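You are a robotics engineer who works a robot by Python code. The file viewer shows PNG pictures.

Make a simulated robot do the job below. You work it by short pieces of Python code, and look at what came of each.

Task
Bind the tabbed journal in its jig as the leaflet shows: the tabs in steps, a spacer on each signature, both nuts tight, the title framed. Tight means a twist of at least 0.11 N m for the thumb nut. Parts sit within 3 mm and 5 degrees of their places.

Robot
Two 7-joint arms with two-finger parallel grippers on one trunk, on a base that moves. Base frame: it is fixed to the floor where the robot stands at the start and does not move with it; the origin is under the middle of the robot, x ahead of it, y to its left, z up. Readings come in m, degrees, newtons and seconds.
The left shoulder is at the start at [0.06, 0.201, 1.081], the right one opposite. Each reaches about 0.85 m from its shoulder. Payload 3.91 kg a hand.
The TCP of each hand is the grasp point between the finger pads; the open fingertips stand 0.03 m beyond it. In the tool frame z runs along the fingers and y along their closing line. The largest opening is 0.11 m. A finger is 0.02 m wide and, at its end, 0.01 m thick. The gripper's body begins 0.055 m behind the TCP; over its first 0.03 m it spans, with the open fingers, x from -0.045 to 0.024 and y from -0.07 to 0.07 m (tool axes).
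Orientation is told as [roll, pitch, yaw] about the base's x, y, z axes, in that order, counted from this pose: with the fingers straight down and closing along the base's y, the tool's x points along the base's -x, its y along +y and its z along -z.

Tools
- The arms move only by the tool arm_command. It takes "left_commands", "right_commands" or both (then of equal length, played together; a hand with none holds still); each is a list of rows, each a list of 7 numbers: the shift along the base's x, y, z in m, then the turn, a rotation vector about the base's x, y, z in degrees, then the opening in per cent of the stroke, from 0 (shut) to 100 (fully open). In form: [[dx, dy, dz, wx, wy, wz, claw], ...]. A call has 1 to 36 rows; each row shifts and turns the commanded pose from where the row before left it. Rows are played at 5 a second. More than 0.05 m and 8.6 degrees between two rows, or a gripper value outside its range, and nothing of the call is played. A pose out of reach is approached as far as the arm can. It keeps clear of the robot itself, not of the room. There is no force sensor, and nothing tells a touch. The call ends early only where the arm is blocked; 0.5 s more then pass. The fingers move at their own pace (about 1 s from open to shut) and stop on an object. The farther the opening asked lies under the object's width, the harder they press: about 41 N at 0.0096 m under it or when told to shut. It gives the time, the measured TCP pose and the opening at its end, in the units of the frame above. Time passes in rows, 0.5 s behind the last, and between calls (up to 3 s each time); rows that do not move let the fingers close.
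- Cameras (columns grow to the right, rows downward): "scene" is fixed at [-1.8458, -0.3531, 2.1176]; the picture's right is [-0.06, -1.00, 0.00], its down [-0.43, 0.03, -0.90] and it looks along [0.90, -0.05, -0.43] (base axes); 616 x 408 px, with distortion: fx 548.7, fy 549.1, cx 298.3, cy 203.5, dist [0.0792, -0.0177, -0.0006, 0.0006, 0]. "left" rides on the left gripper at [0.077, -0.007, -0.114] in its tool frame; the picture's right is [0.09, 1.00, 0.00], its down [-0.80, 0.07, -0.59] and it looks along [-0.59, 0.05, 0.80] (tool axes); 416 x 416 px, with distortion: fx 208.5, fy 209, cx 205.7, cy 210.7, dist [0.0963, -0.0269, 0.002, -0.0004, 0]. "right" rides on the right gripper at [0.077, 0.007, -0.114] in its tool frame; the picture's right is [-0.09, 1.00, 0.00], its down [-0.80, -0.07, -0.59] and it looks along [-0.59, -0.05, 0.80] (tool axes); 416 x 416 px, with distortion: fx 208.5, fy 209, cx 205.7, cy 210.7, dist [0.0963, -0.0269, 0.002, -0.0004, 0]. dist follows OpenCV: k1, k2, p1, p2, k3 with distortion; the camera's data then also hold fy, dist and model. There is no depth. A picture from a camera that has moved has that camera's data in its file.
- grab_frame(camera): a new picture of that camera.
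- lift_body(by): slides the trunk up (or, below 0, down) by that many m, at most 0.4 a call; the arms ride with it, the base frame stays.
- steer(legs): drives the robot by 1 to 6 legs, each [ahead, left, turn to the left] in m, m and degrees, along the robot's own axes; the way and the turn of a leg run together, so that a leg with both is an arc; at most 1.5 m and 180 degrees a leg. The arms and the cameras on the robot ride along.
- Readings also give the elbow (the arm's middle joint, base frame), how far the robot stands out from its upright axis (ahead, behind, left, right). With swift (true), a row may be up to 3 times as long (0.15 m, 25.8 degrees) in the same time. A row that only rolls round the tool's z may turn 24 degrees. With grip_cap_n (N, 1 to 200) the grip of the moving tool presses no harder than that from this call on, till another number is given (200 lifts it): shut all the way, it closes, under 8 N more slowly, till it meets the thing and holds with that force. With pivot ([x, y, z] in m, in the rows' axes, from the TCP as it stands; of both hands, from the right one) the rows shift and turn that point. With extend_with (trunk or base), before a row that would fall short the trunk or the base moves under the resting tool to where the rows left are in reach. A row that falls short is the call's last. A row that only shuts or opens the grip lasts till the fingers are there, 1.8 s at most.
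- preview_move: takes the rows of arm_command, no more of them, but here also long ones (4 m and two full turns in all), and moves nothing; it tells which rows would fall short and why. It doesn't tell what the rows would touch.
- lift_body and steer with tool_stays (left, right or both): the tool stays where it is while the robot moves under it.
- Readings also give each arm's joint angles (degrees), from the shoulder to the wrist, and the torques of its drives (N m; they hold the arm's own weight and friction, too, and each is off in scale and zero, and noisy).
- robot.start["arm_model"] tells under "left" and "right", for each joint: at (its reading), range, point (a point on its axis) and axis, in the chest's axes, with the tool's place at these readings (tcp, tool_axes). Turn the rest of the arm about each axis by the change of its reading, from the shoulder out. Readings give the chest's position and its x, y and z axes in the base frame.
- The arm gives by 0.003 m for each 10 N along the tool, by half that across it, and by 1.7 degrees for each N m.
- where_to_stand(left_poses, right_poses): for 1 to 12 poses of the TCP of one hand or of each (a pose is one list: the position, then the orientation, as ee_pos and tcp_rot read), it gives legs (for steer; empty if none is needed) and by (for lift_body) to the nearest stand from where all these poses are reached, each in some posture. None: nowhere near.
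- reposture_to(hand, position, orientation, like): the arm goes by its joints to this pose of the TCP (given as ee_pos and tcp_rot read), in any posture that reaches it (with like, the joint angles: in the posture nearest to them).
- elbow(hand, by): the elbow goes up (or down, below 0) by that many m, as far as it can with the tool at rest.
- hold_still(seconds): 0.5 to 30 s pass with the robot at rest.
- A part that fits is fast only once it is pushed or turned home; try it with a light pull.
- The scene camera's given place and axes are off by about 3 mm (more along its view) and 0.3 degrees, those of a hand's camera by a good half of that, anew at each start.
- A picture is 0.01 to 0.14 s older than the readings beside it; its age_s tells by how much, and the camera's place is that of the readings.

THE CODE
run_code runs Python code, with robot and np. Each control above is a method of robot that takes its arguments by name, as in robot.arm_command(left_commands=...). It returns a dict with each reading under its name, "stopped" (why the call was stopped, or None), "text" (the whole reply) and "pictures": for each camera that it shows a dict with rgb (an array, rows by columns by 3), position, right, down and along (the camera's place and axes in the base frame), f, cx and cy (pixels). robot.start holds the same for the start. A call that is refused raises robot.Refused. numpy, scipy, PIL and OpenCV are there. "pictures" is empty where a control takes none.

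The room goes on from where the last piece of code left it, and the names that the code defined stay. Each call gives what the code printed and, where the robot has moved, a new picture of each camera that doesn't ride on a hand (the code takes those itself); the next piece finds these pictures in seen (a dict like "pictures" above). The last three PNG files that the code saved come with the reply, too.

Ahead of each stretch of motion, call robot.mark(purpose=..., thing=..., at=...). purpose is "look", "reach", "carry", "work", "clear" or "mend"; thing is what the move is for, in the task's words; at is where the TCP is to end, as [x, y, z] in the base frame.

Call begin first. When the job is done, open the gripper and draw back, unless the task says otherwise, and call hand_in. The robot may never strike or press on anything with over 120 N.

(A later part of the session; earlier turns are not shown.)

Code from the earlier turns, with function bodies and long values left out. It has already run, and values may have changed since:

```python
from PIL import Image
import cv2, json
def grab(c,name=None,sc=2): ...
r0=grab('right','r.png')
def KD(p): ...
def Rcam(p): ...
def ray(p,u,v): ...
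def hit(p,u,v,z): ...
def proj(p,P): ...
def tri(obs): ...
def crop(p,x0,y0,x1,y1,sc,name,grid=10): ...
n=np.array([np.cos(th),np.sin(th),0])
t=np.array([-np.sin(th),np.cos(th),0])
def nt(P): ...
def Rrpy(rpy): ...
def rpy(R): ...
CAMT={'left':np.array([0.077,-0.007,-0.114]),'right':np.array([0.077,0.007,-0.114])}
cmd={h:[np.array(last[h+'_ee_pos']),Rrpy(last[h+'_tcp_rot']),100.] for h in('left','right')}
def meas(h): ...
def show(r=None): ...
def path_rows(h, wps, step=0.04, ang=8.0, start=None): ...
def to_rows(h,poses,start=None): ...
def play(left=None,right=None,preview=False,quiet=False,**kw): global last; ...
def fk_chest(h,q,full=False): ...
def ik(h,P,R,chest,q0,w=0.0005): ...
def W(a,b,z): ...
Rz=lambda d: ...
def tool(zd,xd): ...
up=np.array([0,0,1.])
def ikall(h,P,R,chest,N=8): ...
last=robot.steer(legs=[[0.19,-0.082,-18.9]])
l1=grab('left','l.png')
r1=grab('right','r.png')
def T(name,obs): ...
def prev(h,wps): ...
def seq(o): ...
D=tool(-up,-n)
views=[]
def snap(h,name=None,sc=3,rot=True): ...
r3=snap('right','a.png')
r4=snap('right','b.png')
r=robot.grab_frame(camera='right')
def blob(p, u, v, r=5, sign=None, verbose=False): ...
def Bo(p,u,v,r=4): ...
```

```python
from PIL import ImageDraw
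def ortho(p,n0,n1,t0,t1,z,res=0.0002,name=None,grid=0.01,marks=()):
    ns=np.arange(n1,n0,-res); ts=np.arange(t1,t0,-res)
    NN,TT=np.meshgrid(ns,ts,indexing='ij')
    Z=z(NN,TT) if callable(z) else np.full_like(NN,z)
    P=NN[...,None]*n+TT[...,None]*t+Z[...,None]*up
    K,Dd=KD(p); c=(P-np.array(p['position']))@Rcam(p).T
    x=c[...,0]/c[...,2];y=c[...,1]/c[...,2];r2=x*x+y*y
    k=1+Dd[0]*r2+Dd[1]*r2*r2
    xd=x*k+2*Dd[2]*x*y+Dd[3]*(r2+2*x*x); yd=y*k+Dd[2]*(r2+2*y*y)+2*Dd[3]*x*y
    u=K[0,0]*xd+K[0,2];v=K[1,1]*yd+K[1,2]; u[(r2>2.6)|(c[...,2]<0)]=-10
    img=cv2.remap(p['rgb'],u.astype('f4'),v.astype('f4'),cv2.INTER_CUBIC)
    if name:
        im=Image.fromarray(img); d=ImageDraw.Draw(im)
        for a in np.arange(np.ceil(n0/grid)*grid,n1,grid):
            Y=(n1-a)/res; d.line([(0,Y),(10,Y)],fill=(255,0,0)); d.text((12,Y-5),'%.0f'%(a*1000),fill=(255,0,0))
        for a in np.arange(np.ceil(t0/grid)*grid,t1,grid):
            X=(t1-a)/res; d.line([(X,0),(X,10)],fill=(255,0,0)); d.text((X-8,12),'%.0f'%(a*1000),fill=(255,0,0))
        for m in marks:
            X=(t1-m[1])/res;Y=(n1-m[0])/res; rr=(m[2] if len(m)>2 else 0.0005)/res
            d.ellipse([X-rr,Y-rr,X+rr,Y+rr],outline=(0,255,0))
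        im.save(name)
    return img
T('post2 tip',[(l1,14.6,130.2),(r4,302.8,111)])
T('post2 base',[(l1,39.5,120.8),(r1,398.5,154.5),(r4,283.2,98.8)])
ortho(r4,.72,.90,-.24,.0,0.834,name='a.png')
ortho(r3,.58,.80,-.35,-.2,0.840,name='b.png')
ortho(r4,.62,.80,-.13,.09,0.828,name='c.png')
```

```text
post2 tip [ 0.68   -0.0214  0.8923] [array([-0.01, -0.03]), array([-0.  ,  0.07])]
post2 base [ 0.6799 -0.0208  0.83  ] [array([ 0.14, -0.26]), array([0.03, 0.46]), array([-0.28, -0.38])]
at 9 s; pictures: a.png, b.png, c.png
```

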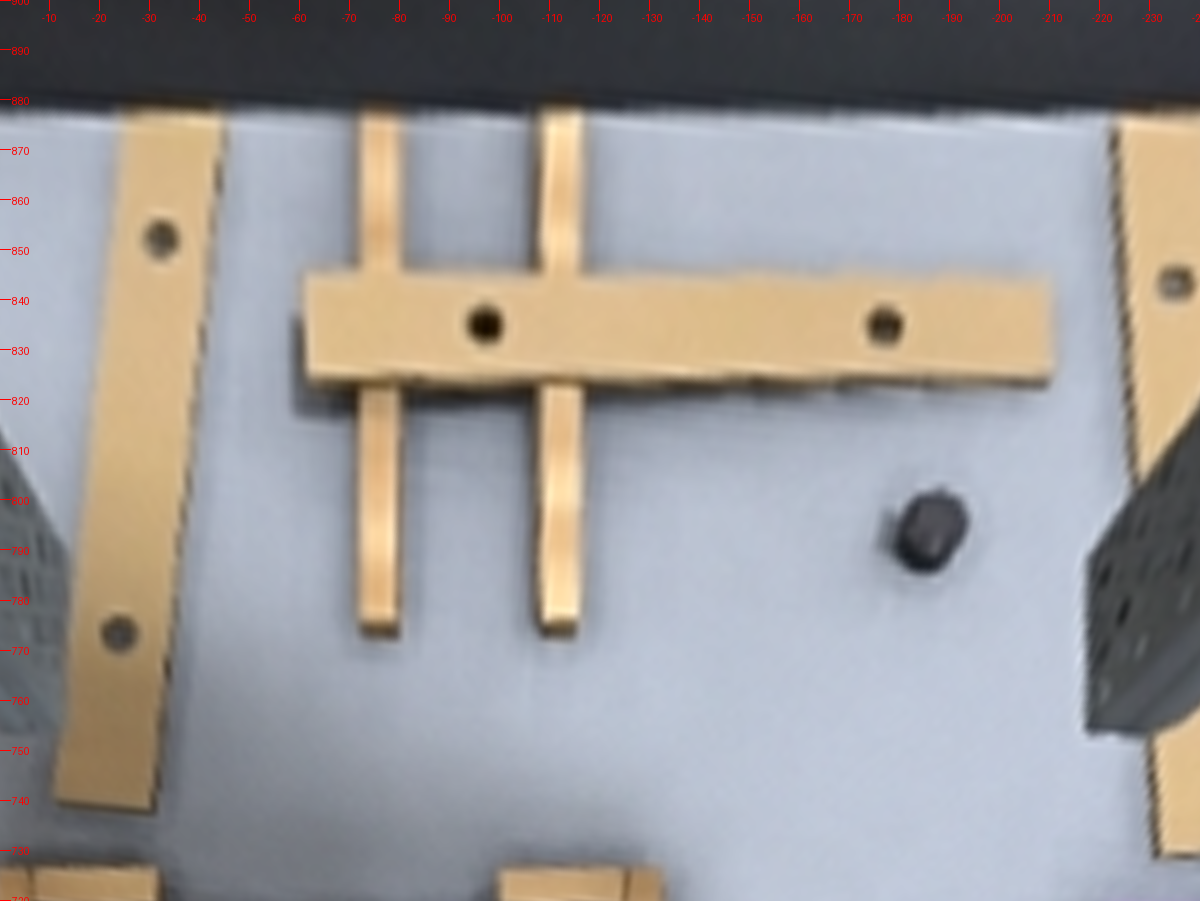

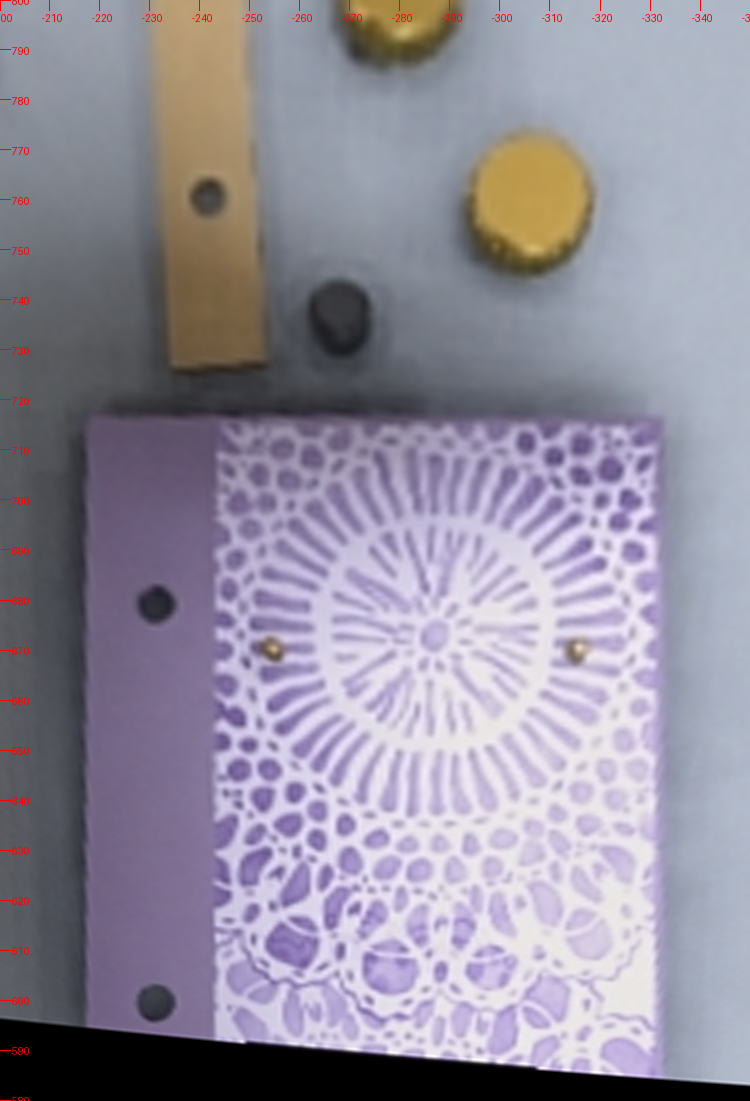

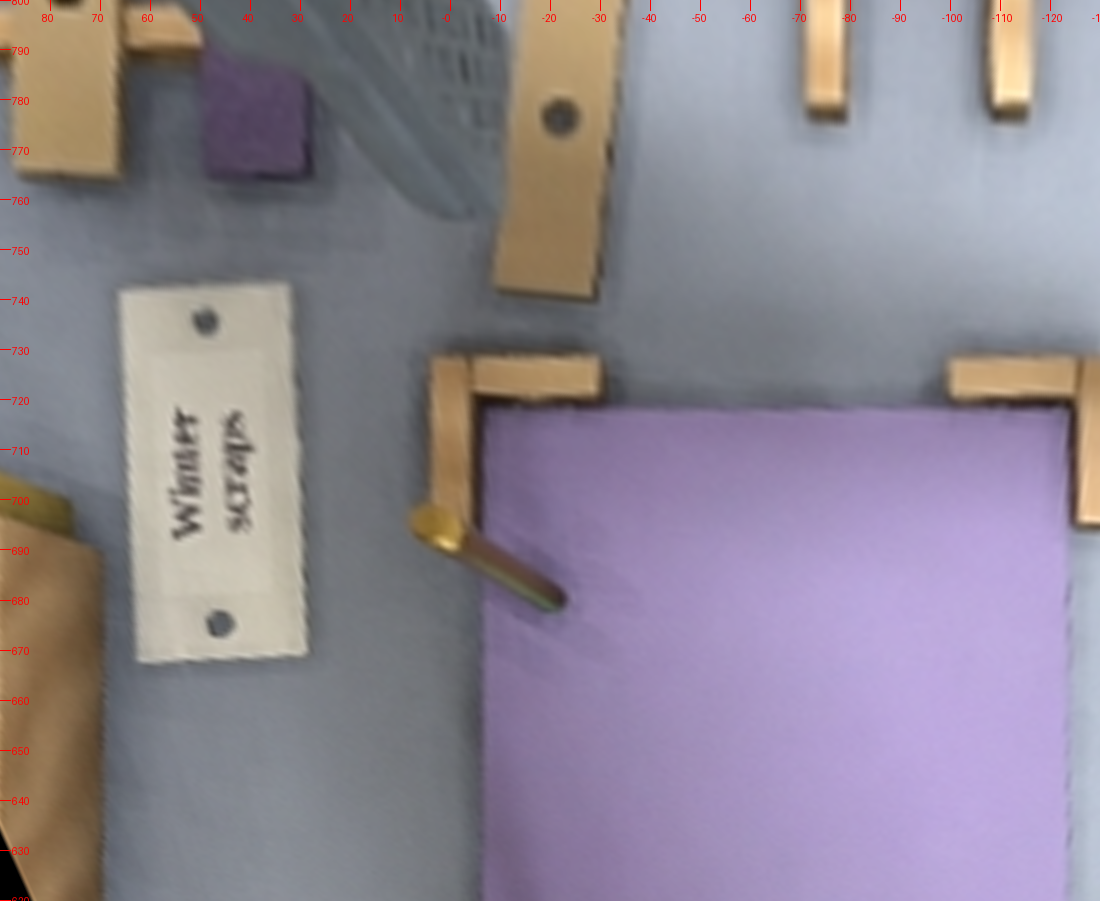

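```python
def tipP(tip,R): return np.array(tip)-0.03*R[:,2]
def sync(h,p):
    # TCP pose from the camera place of a fresh picture
    c=Rcam(p); return None
R5=tool(-up+0.085*t,-t)
g5=W(.835,-.138,.8285)
P=tipP(g5-0.03*R5[:,2],R5)
ps=path_rows('right',[(W(.79,-.125,.95),Rz(60)@D,40),(P,R5,40)],step=0.03)
play(right=ps)
r5=snap('right','a.png')
ortho(r5,.78,.89,-.22,-.04,lambda N,T_:0.8345+0.085*(T_+0.138),name='b.png',marks=[(.835,-.138)])
print(nt(r5['position']-r5['R']@CAMT['right']),nt(r5['P']),nt(P))
```

```text
t 12.0 stopped None
left [0.6808 0.0678 1.141 ] [0.0, 0.1, -18.8] open 0.1102 err mm [-0.4  1.4 -0.4] deg [-0.03 -0.09 -0.  ] 
   q [1.8, 8.9, -3.7, 88.2, -19.6, 81.5, -2.8] tq [-2.65, -9.92, 2.43, -6.41, -0.02, 0.0, 0.1]
right [ 0.7425 -0.4024  0.8877] [0.2, -5.2, 71.4] open 0.0445 err mm [-2.5  0.8 -0.6] deg [0.39 0.08 0.12] 
   q [-2.0, 67.0, 16.3, 54.0, -32.8, 66.4, -66.2] tq [-7.31, -18.9, 3.04, -4.51, 0.11, -0.07, 0.12]
[ 0.834  -0.1429  0.8878] [ 0.8323 -0.1431  0.8877] [ 0.835  -0.1431  0.8883]
at 12 s; pictures: scene, a.png, b.png
```

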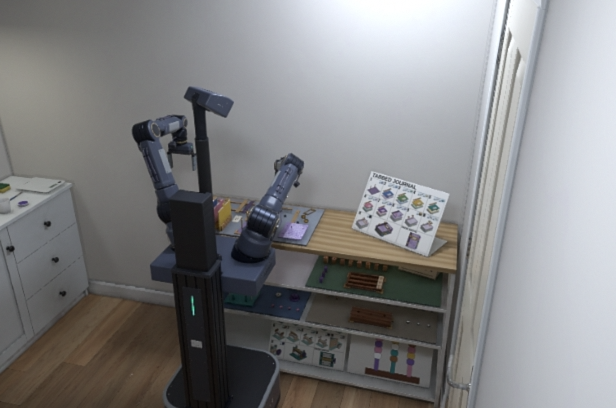

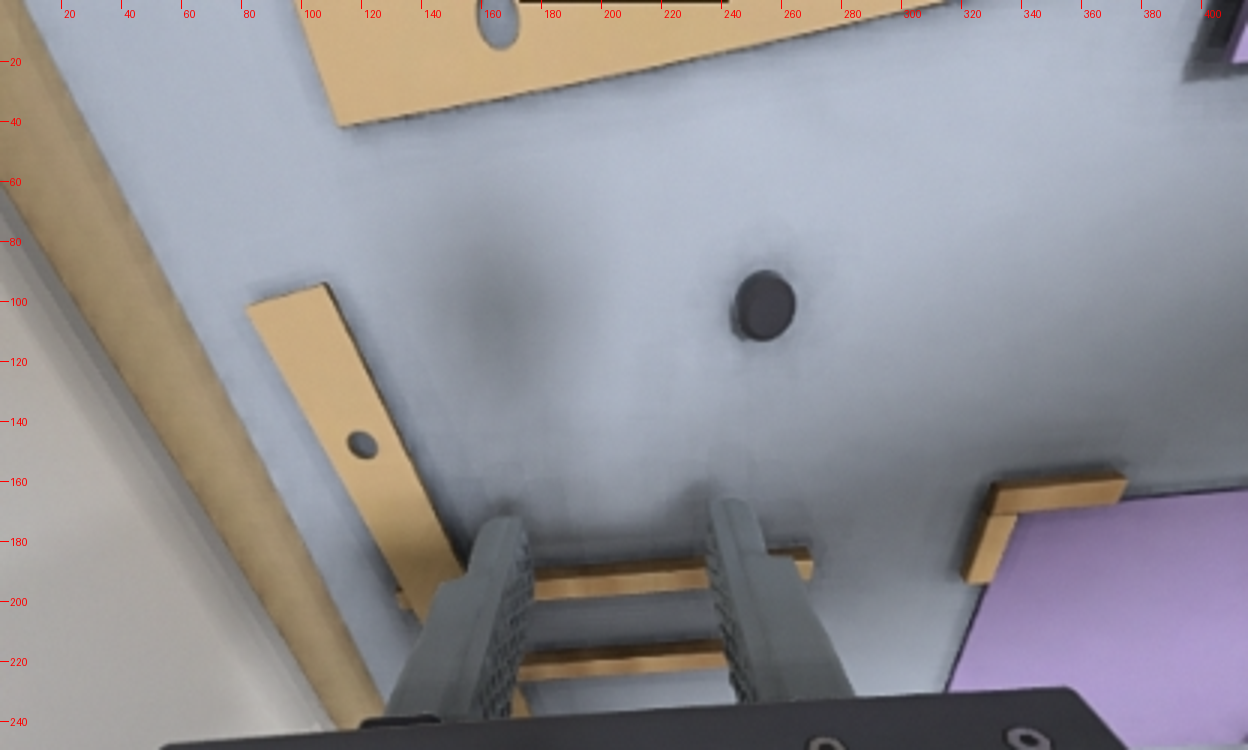

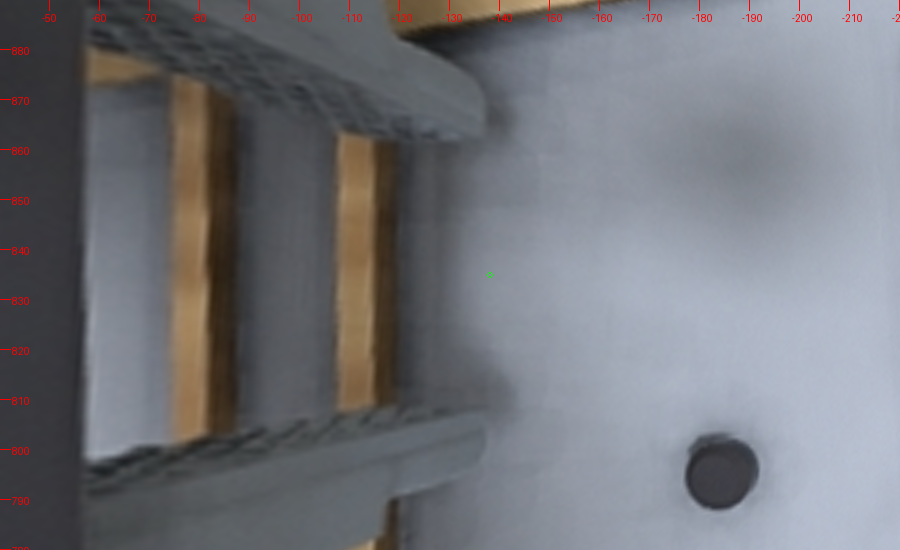

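```python
r5b=snap('right')
print(np.abs(r5b['rgb'].astype(float)-r5['rgb']).mean(), r5b['position']-r5['position'])
RCT={}
for h,s in(('right',1),('left',-1)):
    M=np.array([[-0.0866*s,0.9962,0.001],[-0.802,-0.0695*s,-0.5933],[-0.591,-0.0525*s,0.8049]]); u_,_,v_=np.linalg.svd(M); RCT[h]=u_@v_
def toolcam(p,h=None):
    h=h or p['hand']; q=dict(p); q['position']=CAMT[h]; q['right'],q['down'],q['along']=RCT[h]; return q
def tcp_of(p,h=None):
    h=h or p['hand']; R=Rcam(p).T@RCT[h]; return np.array(p['position'])-R@CAMT[h],R
def hitplane(p,u,v,P0,N):
    o,d=ray(p,u,v); return o+d*((np.array(P0)-o)@N)/(d@N)
for p,y,pts in((r4,.055,[(283,163),(279,186)]),(r4,-.055,[(129.5,175),(137,197)]),(r5,.0222,[(237,166),(235,185)]),(r5,-.0222,[(173,172),(177,188)])):
    print(y,[hitplane(toolcam(p),u,v,[0,y,0],np.array([0,1.,0])) for u,v in pts])
crop(r5b,60,80,300,250,5,'a.png')
s=grab('scene'); crop(s,170,180,340,260,8,'b.png')
l2=snap('left'); crop(l2,0,100,140,240,7,'c.png')
```

```text
2.5018991925542404 [0. 0. 0.]
0.055 [array([0.0121, 0.055 , 0.0238]), array([-0.0068,  0.055 ,  0.025 ])]
-0.055 [array([ 0.0111, -0.055 ,  0.0264]), array([-0.0079, -0.055 ,  0.0263])]
0.0222 [array([0.0178, 0.0222, 0.0133]), array([-0.0031,  0.0222,  0.0253])]
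-0.0222 [array([ 0.0127, -0.0222,  0.0229]), array([-0.0021, -0.0222,  0.0258])]
at 12 s; pictures: a.png, b.png, c.png
```

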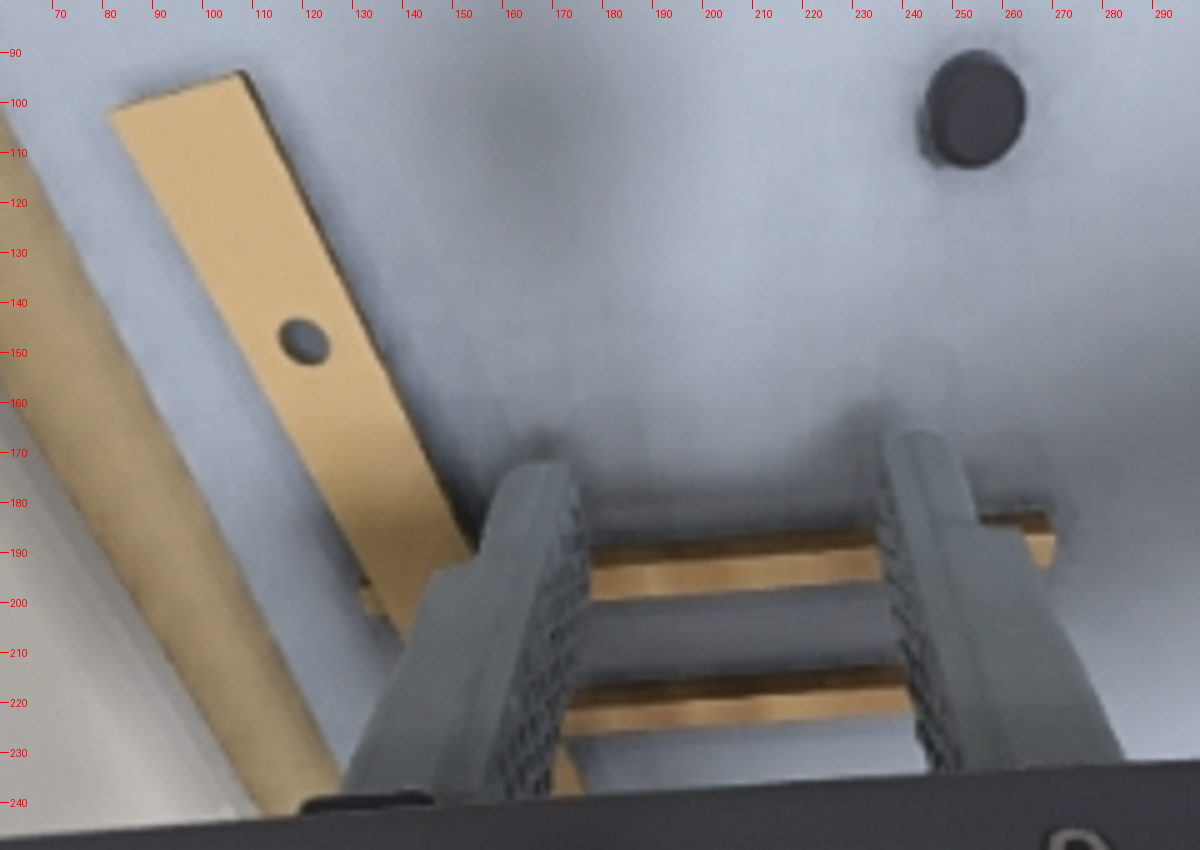

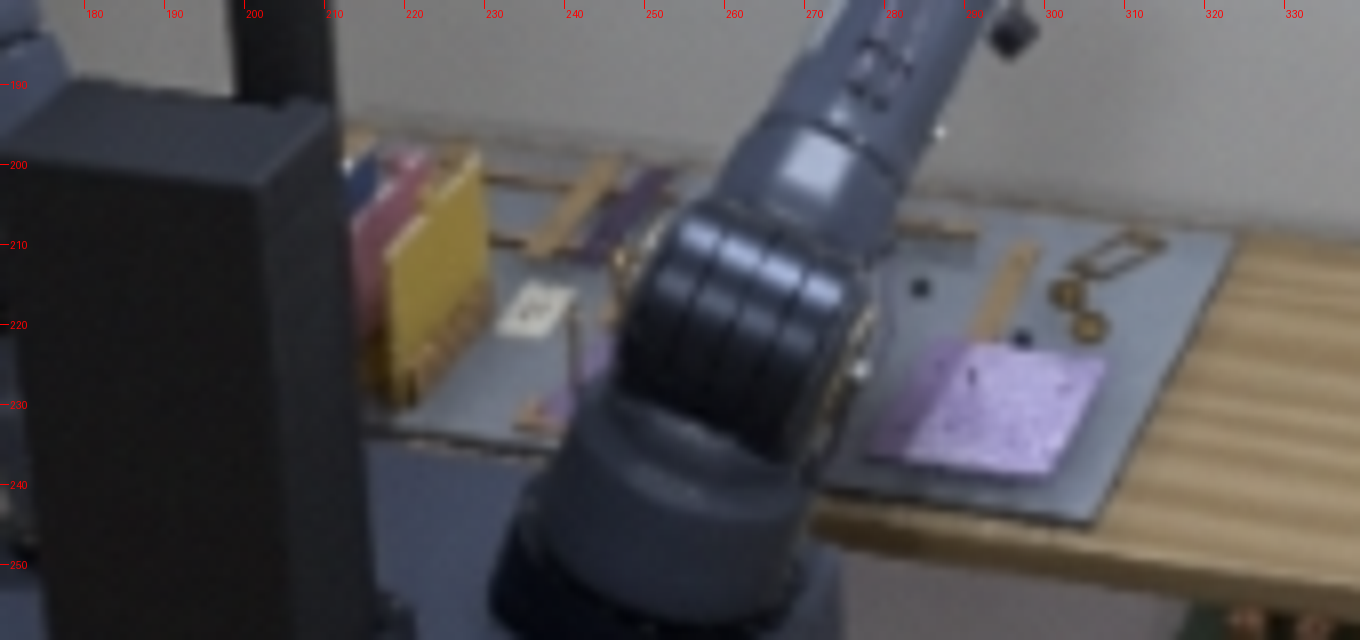

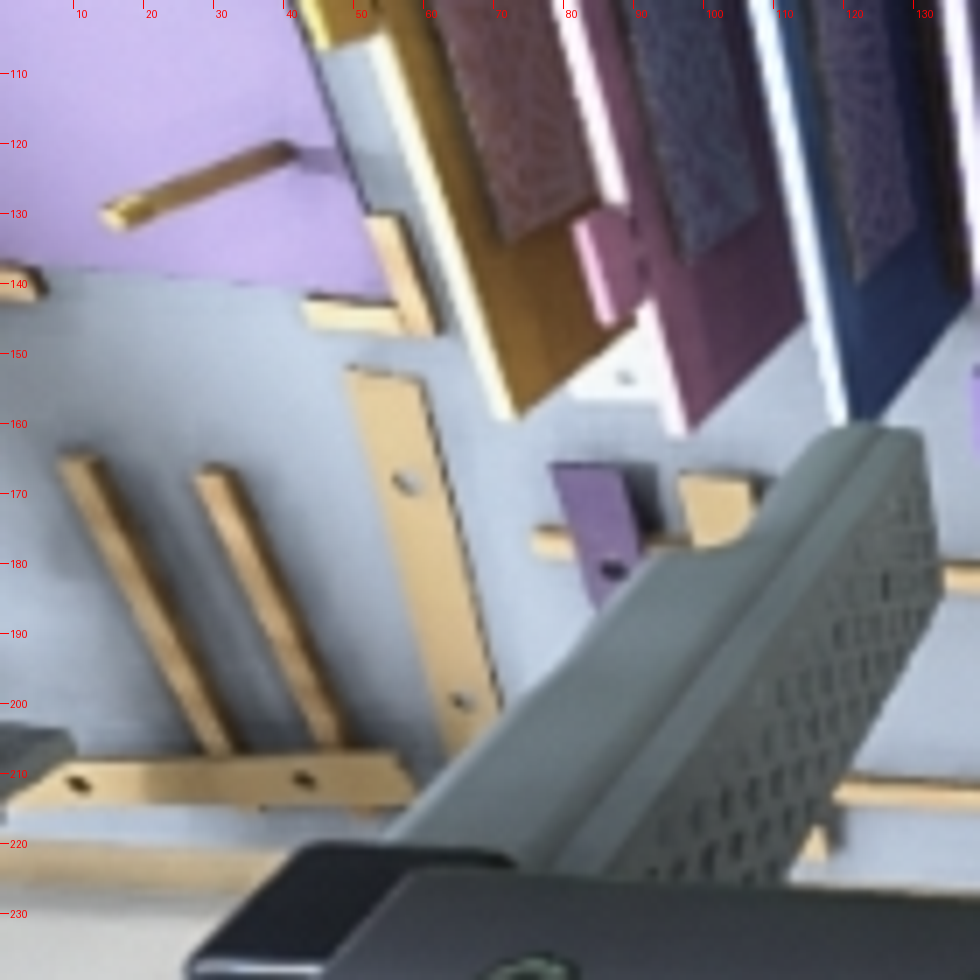

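```python
h1=T('S5 h1',[Bo(r5b,120.3,147.5,8),Bo(l2,10.7,211.3,3)])
for z in (.834,.837,.840): print(nt(hit(l2,*blob(l2,43,210.8,3),z)))
for z in (.829,.832): print([nt(hit(r5b,u,v,z)) for u,v in((81.5,101.5),(107.5,93.8))])
ortho(r5b,.84,.96,-.23,-.04,lambda N,T_:0.8345+0.08*(T_+0.138),name='a.png')
ortho(l2,.80,.96,-.23,.06,lambda N,T_:0.8345+0.08*(T_+0.138),name='b.png',res=.00025)
```

```text
S5 h1 [ 0.9003 -0.161   0.8345] [array([-0.52,  0.28]), array([-0.05, -0.19])]
[ 0.8933 -0.0893  0.834 ]
[ 0.8909 -0.0868  0.837 ]
[ 0.8884 -0.0842  0.84  ]
[array([ 0.9161, -0.1936,  0.829 ]), array([ 0.8965, -0.1971,  0.829 ])]
[array([ 0.9145, -0.1942,  0.832 ]), array([ 0.8952, -0.1977,  0.832 ])]
at 12 s; pictures: a.png, b.png
```

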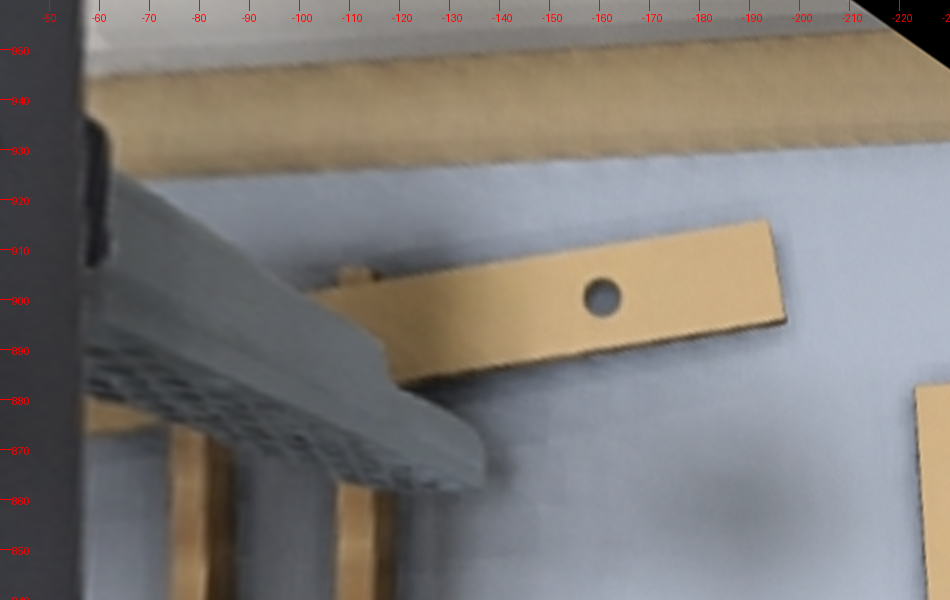

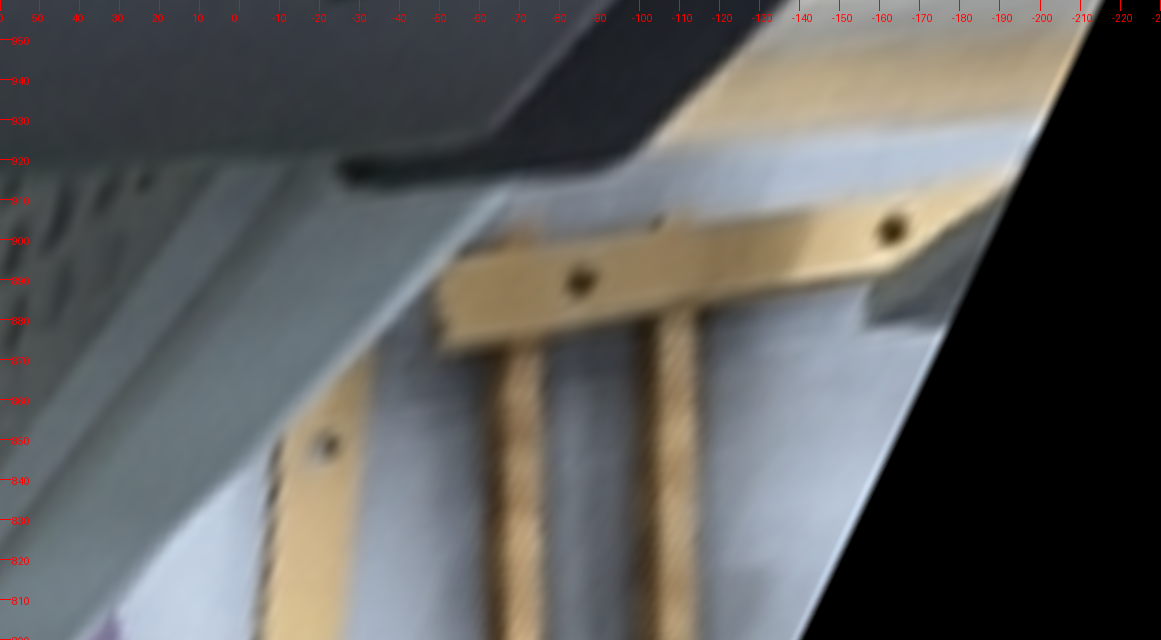

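```python
print('wall',[nt(hit(l1,u,v,0.0)) for u,v in((245,144),(360,149))])
ax=W(-0.16,0.987,0.09); ax/=np.linalg.norm(ax)
zz=-up+0.105*W(.987,.16,0); zz=zz-ax*(zz@ax)
R5=tool(zz,-ax)
g5=W(.8955,-.1325,.8303)
P=tipP(g5-0.025*R5[:,2],R5)
ps=path_rows('right',[(P,R5,32,3)],step=0.03)
play(right=ps+path_rows('right',[(tipP(g5,R5),R5,32)],start=ps[-1]),preview=True)
robot.mark(purpose='reach',thing='spacer',at=tipP(g5,R5).round(3).tolist())
play(right=ps)
r6=snap('right','a.png')
ortho(r6,.84,.96,-.23,-.04,lambda N,T_:0.835+0.09*(T_+0.1325),name='b.png',marks=[(.8955,-.1325)])
print(nt(tcp_of(r6)[0]),nt(r6['P']),nt(P))
```

```text
wall [array([0.954, 0.548, 0.   ]), array([0.9386, 1.2278, 0.    ])]
every row is in reach
t 13.2 stopped None
left [0.6809 0.0679 1.1409] [0.0, 0.1, -18.8] open 0.1102 err mm [-0.3  1.5 -0.5] deg [-0.03 -0.09 -0.  ] 
   q [1.8, 8.9, -3.7, 88.2, -19.6, 81.5, -2.8] tq [-2.46, -9.81, 2.52, -6.02, 0.05, 0.0, 0.05]
right [ 0.7985 -0.4153  0.8851] [-6.0, -5.3, 80.8] open 0.0351 err mm [-0.8  1.2  0.3] deg [ 0.16 -0.01  0.29] 
   q [-3.1, 75.4, 18.0, 36.8, -34.3, 68.8, -80.1] tq [-7.34, -20.14, 2.3, -4.82, 0.01, -0.16, 0.12]
[ 0.8901 -0.1376  0.8842] [ 0.8895 -0.1374  0.8851] [ 0.8906 -0.1383  0.8848]
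at 13 s; pictures: scene, a.png, b.png
```

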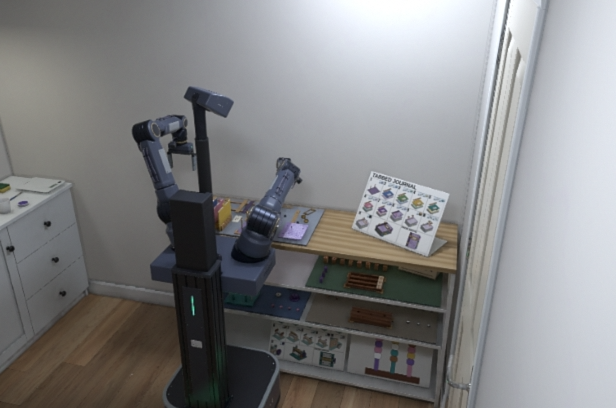

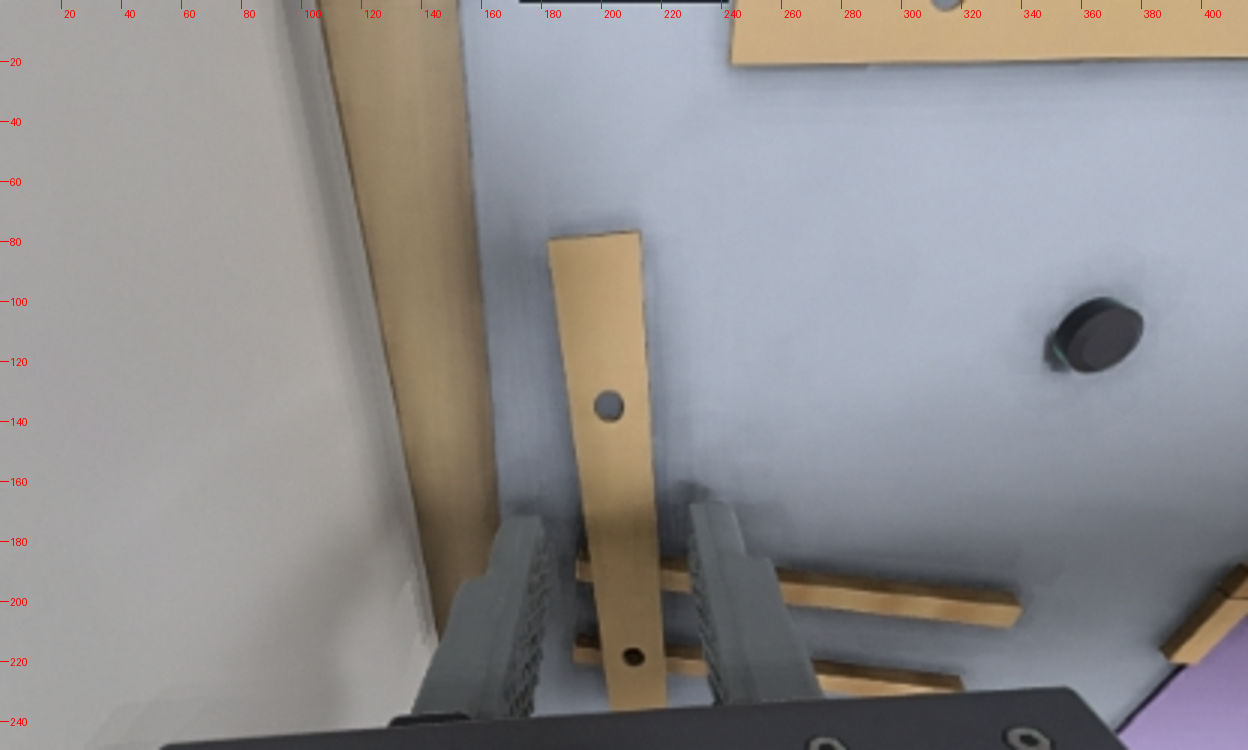

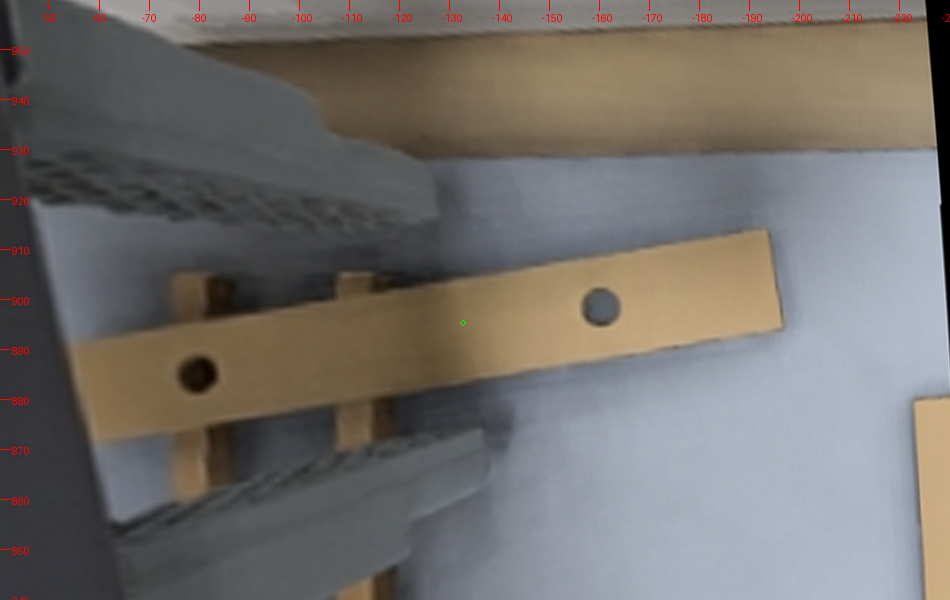

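```python
g5=W(.8942,-.133,.8305)
Pg=tipP(g5,R5)
play(right=path_rows('right',[(Pg,R5,32,3)]))
play(right=path_rows('right',[(Pg,R5,0,1)]),grip_cap_n=20)
r7=snap('right','a.png')
robot.mark(purpose='carry',thing='spacer',at=W(.76,-.14,.96).round(3).tolist())
play(right=path_rows('right',[(Pg+W(-.008,0,.03),R5,0,2)]))
r8=snap('right','b.png')
```

```text
t 14.1 stopped None
left [0.6806 0.0681 1.1411] [0.0, 0.1, -18.8] open 0.1102 err mm [-0.6  1.7 -0.3] deg [-0.03 -0.09 -0.  ] 
   q [1.8, 8.9, -3.7, 88.2, -19.6, 81.4, -2.8] tq [-2.52, -8.81, 2.37, -6.38, 0.0, -0.1, 0.08]
right [ 0.7996 -0.412   0.8625] [-6.1, -5.3, 80.5] open 0.0352 err mm [-1.2  2.8  2.3] deg [ 0.14 -0.11 -0.02] 
   q [-2.8, 77.8, 17.6, 36.0, -34.5, 66.9, -80.1] tq [-6.52, -16.93, 1.83, -3.98, 0.02, -0.01, 0.1]
t 15.2 stopped None
left [0.6806 0.068  1.141 ] [0.0, 0.1, -18.8] open 0.1102 err mm [-0.6  1.6 -0.4] deg [-0.03 -0.09 -0.  ] 
   q [1.8, 9.0, -3.7, 88.1, -19.6, 81.5, -2.8] tq [-2.48, -9.39, 2.32, -6.23, -0.01, -0.02, 0.06]
right [ 0.7994 -0.4122  0.8611] [-5.8, -5.2, 80.6] open 0.0193 err mm [-1.4  2.6  0.9] deg [0.09 0.2  0.11] 
   q [-2.9, 78.0, 17.5, 35.7, -34.5, 67.3, -80.0] tq [-6.43, -18.22, 2.44, -4.24, 0.04, -0.73, 0.07]
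t 16.0 stopped None
left [0.6808 0.068  1.141 ] [0.0, 0.1, -18.8] open 0.1102 err mm [-0.4  1.6 -0.4] deg [-0.03 -0.09 -0.  ] 
   q [1.8, 8.9, -3.7, 88.2, -19.6, 81.5, -2.8] tq [-2.52, -8.9, 2.58, -6.76, 0.01, -0.02, 0.06]
right [ 0.7933 -0.4087  0.8902] [-5.9, -5.2, 80.6] open 0.0191 err mm [ 0.1  3.5 -0. ] deg [0.08 0.11 0.1 ] 
   q [-3.3, 73.3, 17.5, 40.5, -34.2, 67.6, -78.5] tq [-7.06, -19.06, 2.88, -5.21, 0.16, -0.03, 0.04]
at 16 s; pictures: scene, a.png, b.png
```

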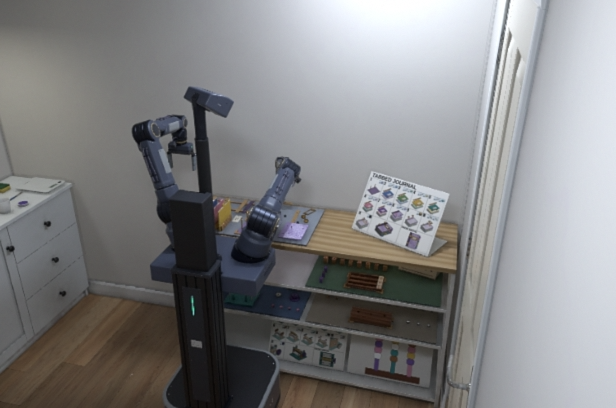

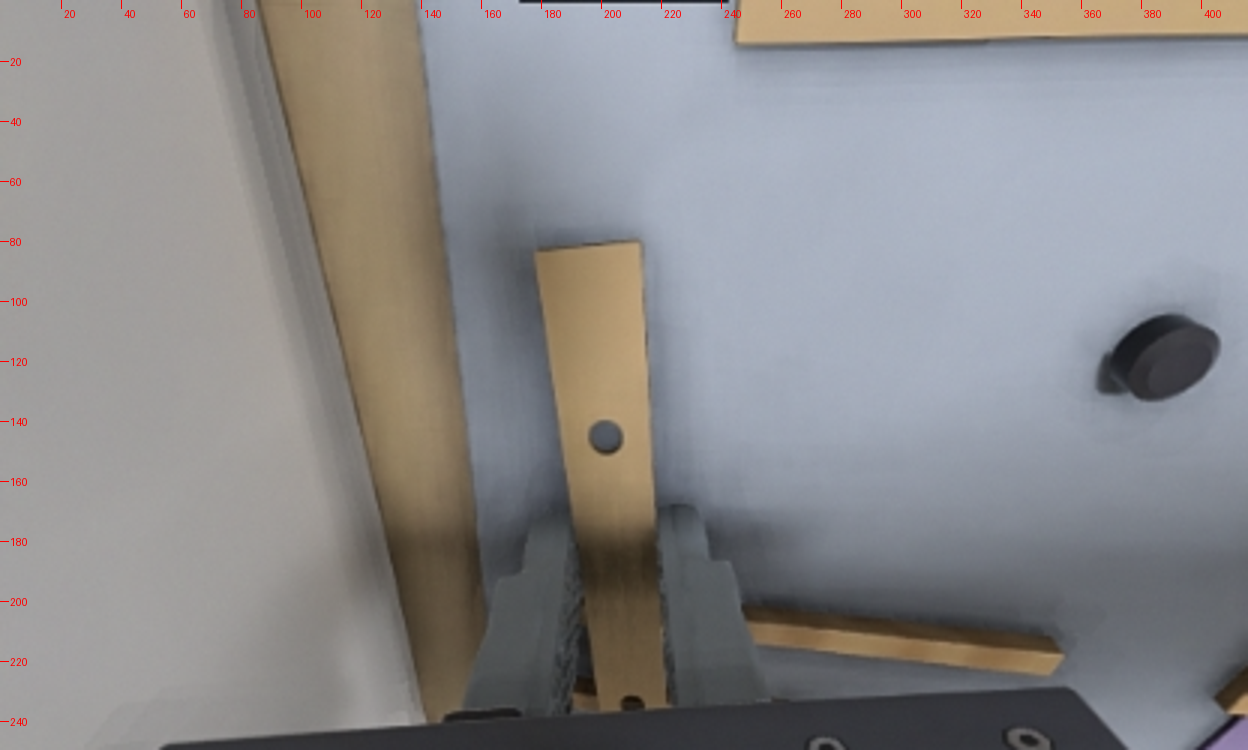

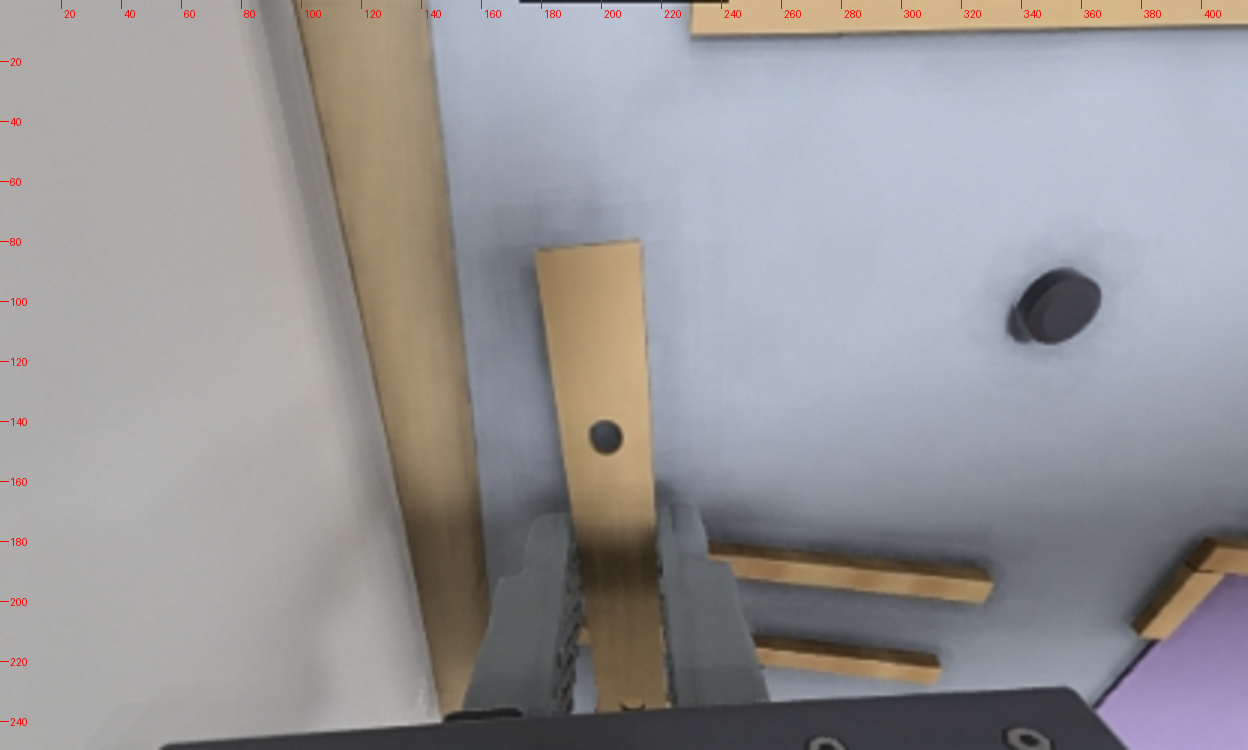

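```python
X=np.array([1.,0,0]);Y=np.array([0,1.,0]);Z=np.array([0,0,1.])
print('finger +y',[hitplane(toolcam(r4),u,v,[.01,0,0],X).round(4) for u,v in[(283,163),(293,162),(298,165),(310,180),(320,181),(336,200),(360,228)]])
print('finger -y',[hitplane(toolcam(r4),u,v,[.01,0,0],X).round(4) for u,v in[(129,175),(120,176),(115,180),(105,195),(94,198),(80,217),(60,243)]])
tc=toolcam(r8)
for z in (.024,.026,.028):
    print(z,[hitplane(tc,u,v,[0,0,z],Z) for u,v in[blob(r8,201.5,145,9),(178,83),(213,79.3),(210.5,235.5)]])
for nm,a,b in (('yellow',(29,28.7),(72,159)),('pink',(63.7,33.5),(96.5,161)),('blue',(97.3,38.3),(119,159)),('purple',(130,42.5),(143.5,165.5)),('teal',(161.5,46.5),(166.5,168)),('green',(192,50.5),(188.5,169))):
    print(nm,nt(hit(l1,*a,.936)),nt(hit(l1,*b,.936)))
print('patch',[nt(hitplane(l1,u,v,.153*t,t)) for u,v in((111,75),(122,139),(122,73.5))],'tab',[nt(hitplane(l1,u,v,.149*t,t)) for u,v in((93,46.5),(97.5,69.5))])
print('wall',[nt(hitplane(l1,u,v,.195*t,t)) for u,v in((152,54),(158,142))])
crop(l1,80,25,210,175,8,'a.png',5)
```

```text
finger +y [array([0.01  , 0.0565, 0.0283]), array([0.01  , 0.0634, 0.0284]), array([0.01  , 0.065 , 0.0229]), array([0.01  , 0.0646, 0.0013]), array([ 0.01  ,  0.0694, -0.0009]), array([ 0.01  ,  0.0686, -0.0212]), array([ 0.01  ,  0.0679, -0.0429])]
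finger -y [array([ 0.01  , -0.0565,  0.0289]), array([ 0.01  , -0.063 ,  0.0282]), array([ 0.01  , -0.0646,  0.0222]), array([ 0.01  , -0.0638,  0.0019]), array([ 0.01  , -0.0696, -0.0009]), array([ 0.01  , -0.0688, -0.0203]), array([ 0.01  , -0.0683, -0.0402])]
0.024 [array([ 0.0295, -0.0001,  0.024 ]), array([ 0.0647, -0.0096,  0.024 ]), array([0.0647, 0.0098, 0.024 ]), array([-0.0522, -0.0001,  0.024 ])]
0.026 [array([ 0.0288, -0.0002,  0.026 ]), array([ 0.0645, -0.0099,  0.026 ]), array([0.0646, 0.0099, 0.026 ]), array([-0.0541, -0.0002,  0.026 ])]
0.028 [array([ 0.0281, -0.0003,  0.028 ]), array([ 0.0643, -0.0101,  0.028 ]), array([0.0644, 0.0099, 0.028 ]), array([-0.056 , -0.0003,  0.028 ])]
yellow [0.5492 0.079  0.936 ] [0.7001 0.0787 0.936 ]
pink [0.5492 0.1152 0.936 ] [0.6996 0.1147 0.936 ]
blue [0.5492 0.1513 0.936 ] [0.6927 0.1498 0.936 ]
purple [0.5488 0.1876 0.936 ] [0.7001 0.1868 0.936 ]
teal [0.5486 0.2236 0.936 ] [0.7011 0.2237 0.936 ]
green [0.5488 0.2593 0.936 ] [0.6996 0.2599 0.936 ]
patch [array([0.5844, 0.153 , 0.918 ]), array([0.667 , 0.153 , 0.9178]), array([0.5857, 0.153 , 0.8723])] tab [array([0.5567, 0.149 , 0.9468]), array([0.5775, 0.149 , 0.9473])]
wall [array([0.5589, 0.195 , 0.8503]), array([0.6906, 0.195 , 0.8476])]
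at 16 s; pictures: a.png
```

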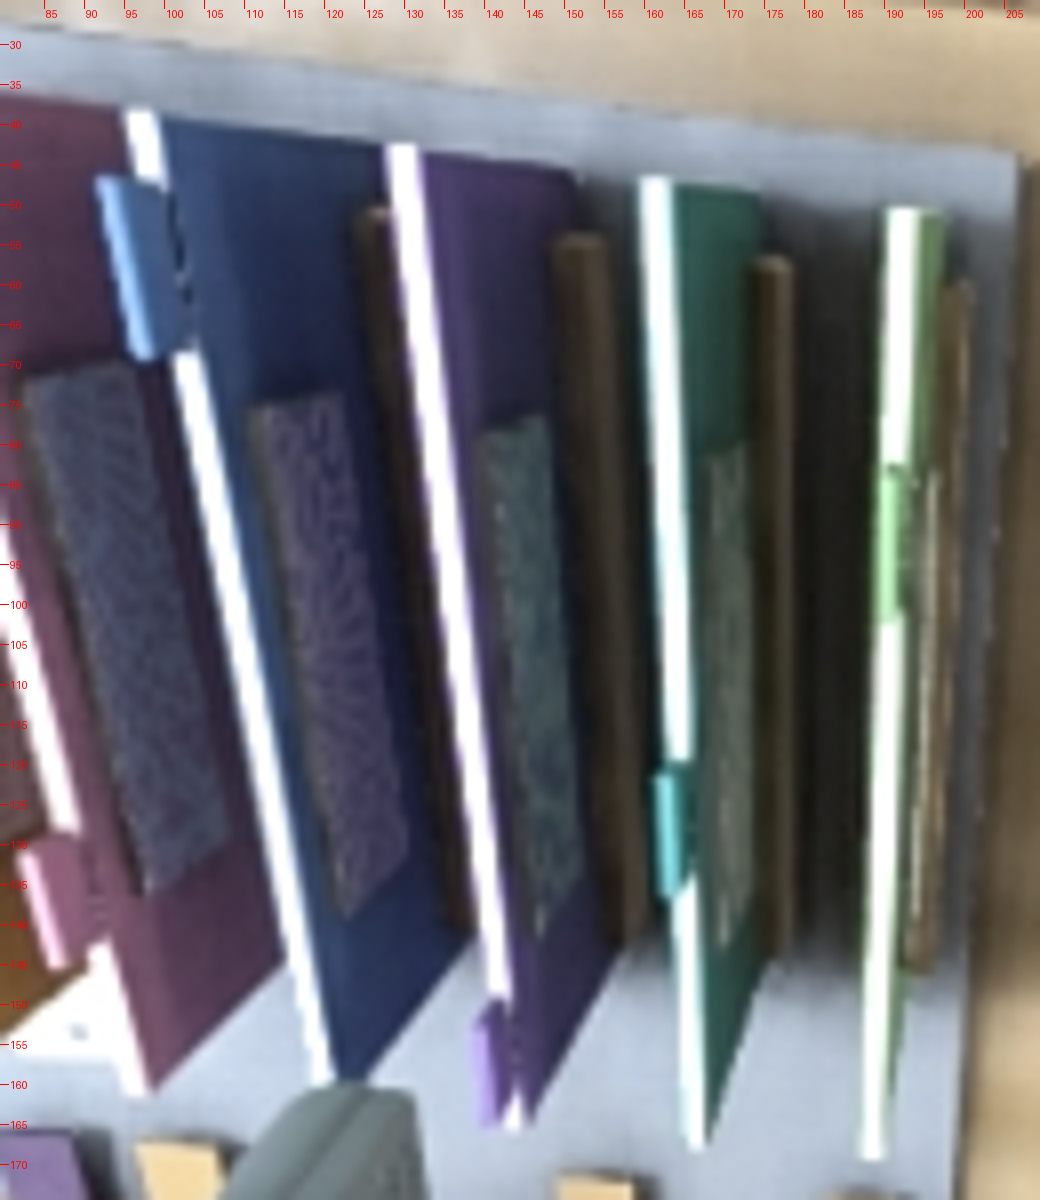

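```python
def resync():
    for h in cmd: cmd[h][:2]=meas(h)
HV=tool(n,-up); HH=tool(n,t)
robot.mark(purpose='reach',thing='blue signature',at=W(.541,.151,.884).round(3).tolist())
last=robot.steer(legs=[[-0.12,0,0]]); resync(); show(); print(last['robot x, y, heading'],last['chest position'])
pl=path_rows('left',[(W(.52,.19,1.07),tool(n-0.6*up,-up),20),(W(.535,.151,.975),HV,20)])
pr=path_rows('right',[(W(.74,-.16,.96),Rz(45)@D,0),(W(.70,-.18,.99),D,0)])
play(left=pl+path_rows('left',[(W(.541,.151,.884),HV,20)],start=pl[-1]),right=pr,preview=True)
```

```text
t 17.1 stopped None
left [0.566  0.1052 1.1411] [0.0, -0.1, -18.9] open 0.1102 err mm [0. 0. 0.] deg [0. 0. 0.] 
   q [1.8, 9.2, -3.7, 87.9, -19.6, 81.4, -2.8] tq [-2.3, -8.59, 2.68, -6.68, -0.05, -0.14, 0.07]
right [ 0.6766 -0.3711  0.8914] [-6.1, -5.2, 80.5] open 0.0191 err mm [0. 0. 0.] deg [0. 0. 0.] 
   q [-3.3, 73.7, 17.6, 39.8, -34.1, 67.7, -78.6] tq [-7.63, -19.87, 2.63, -5.07, 0.04, -0.23, 0.1]
[0.0626, -0.0724, -18.9] [0.0589, -0.0702, 1.0805]
every row is in reach
at 17 s; pictures: scene
```

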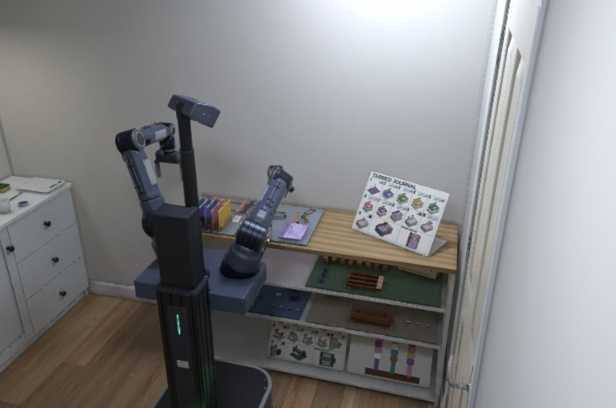

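```python
play(left=pl,right=pr)
l3=snap('left','a.png'); r9=snap('right','b.png')
print(nt(tcp_of(l3)[0]),nt(tcp_of(r9)[0]))
```

```text
t 23.1 stopped None
left [ 0.5561 -0.0279  0.9753] [38.9, -89.6, -57.4] open 0.0223 err mm [0.9 0.6 0.3] deg [0.34 0.21 0.2 ] 
   q [-24.8, 62.7, -35.2, 141.8, 6.4, -105.7, 12.5] tq [-3.97, -12.48, -0.61, 0.71, 0.34, -1.1, 0.04]
right [ 0.6069 -0.3949  0.9883] [0.1, 0.0, -18.7] open 0.0191 err mm [ 1.6  0.  -1.7] deg [ 0.09 -0.03 -0.  ] 
   q [-11.0, 55.3, 0.0, 55.3, -20.4, 74.3, 17.2] tq [-6.89, -16.97, 1.95, -5.8, 0.03, 0.13, 0.12]
[0.5356 0.153  0.9755] [ 0.7026 -0.1794  0.9886]
at 23 s; pictures: scene, a.png, b.png
```

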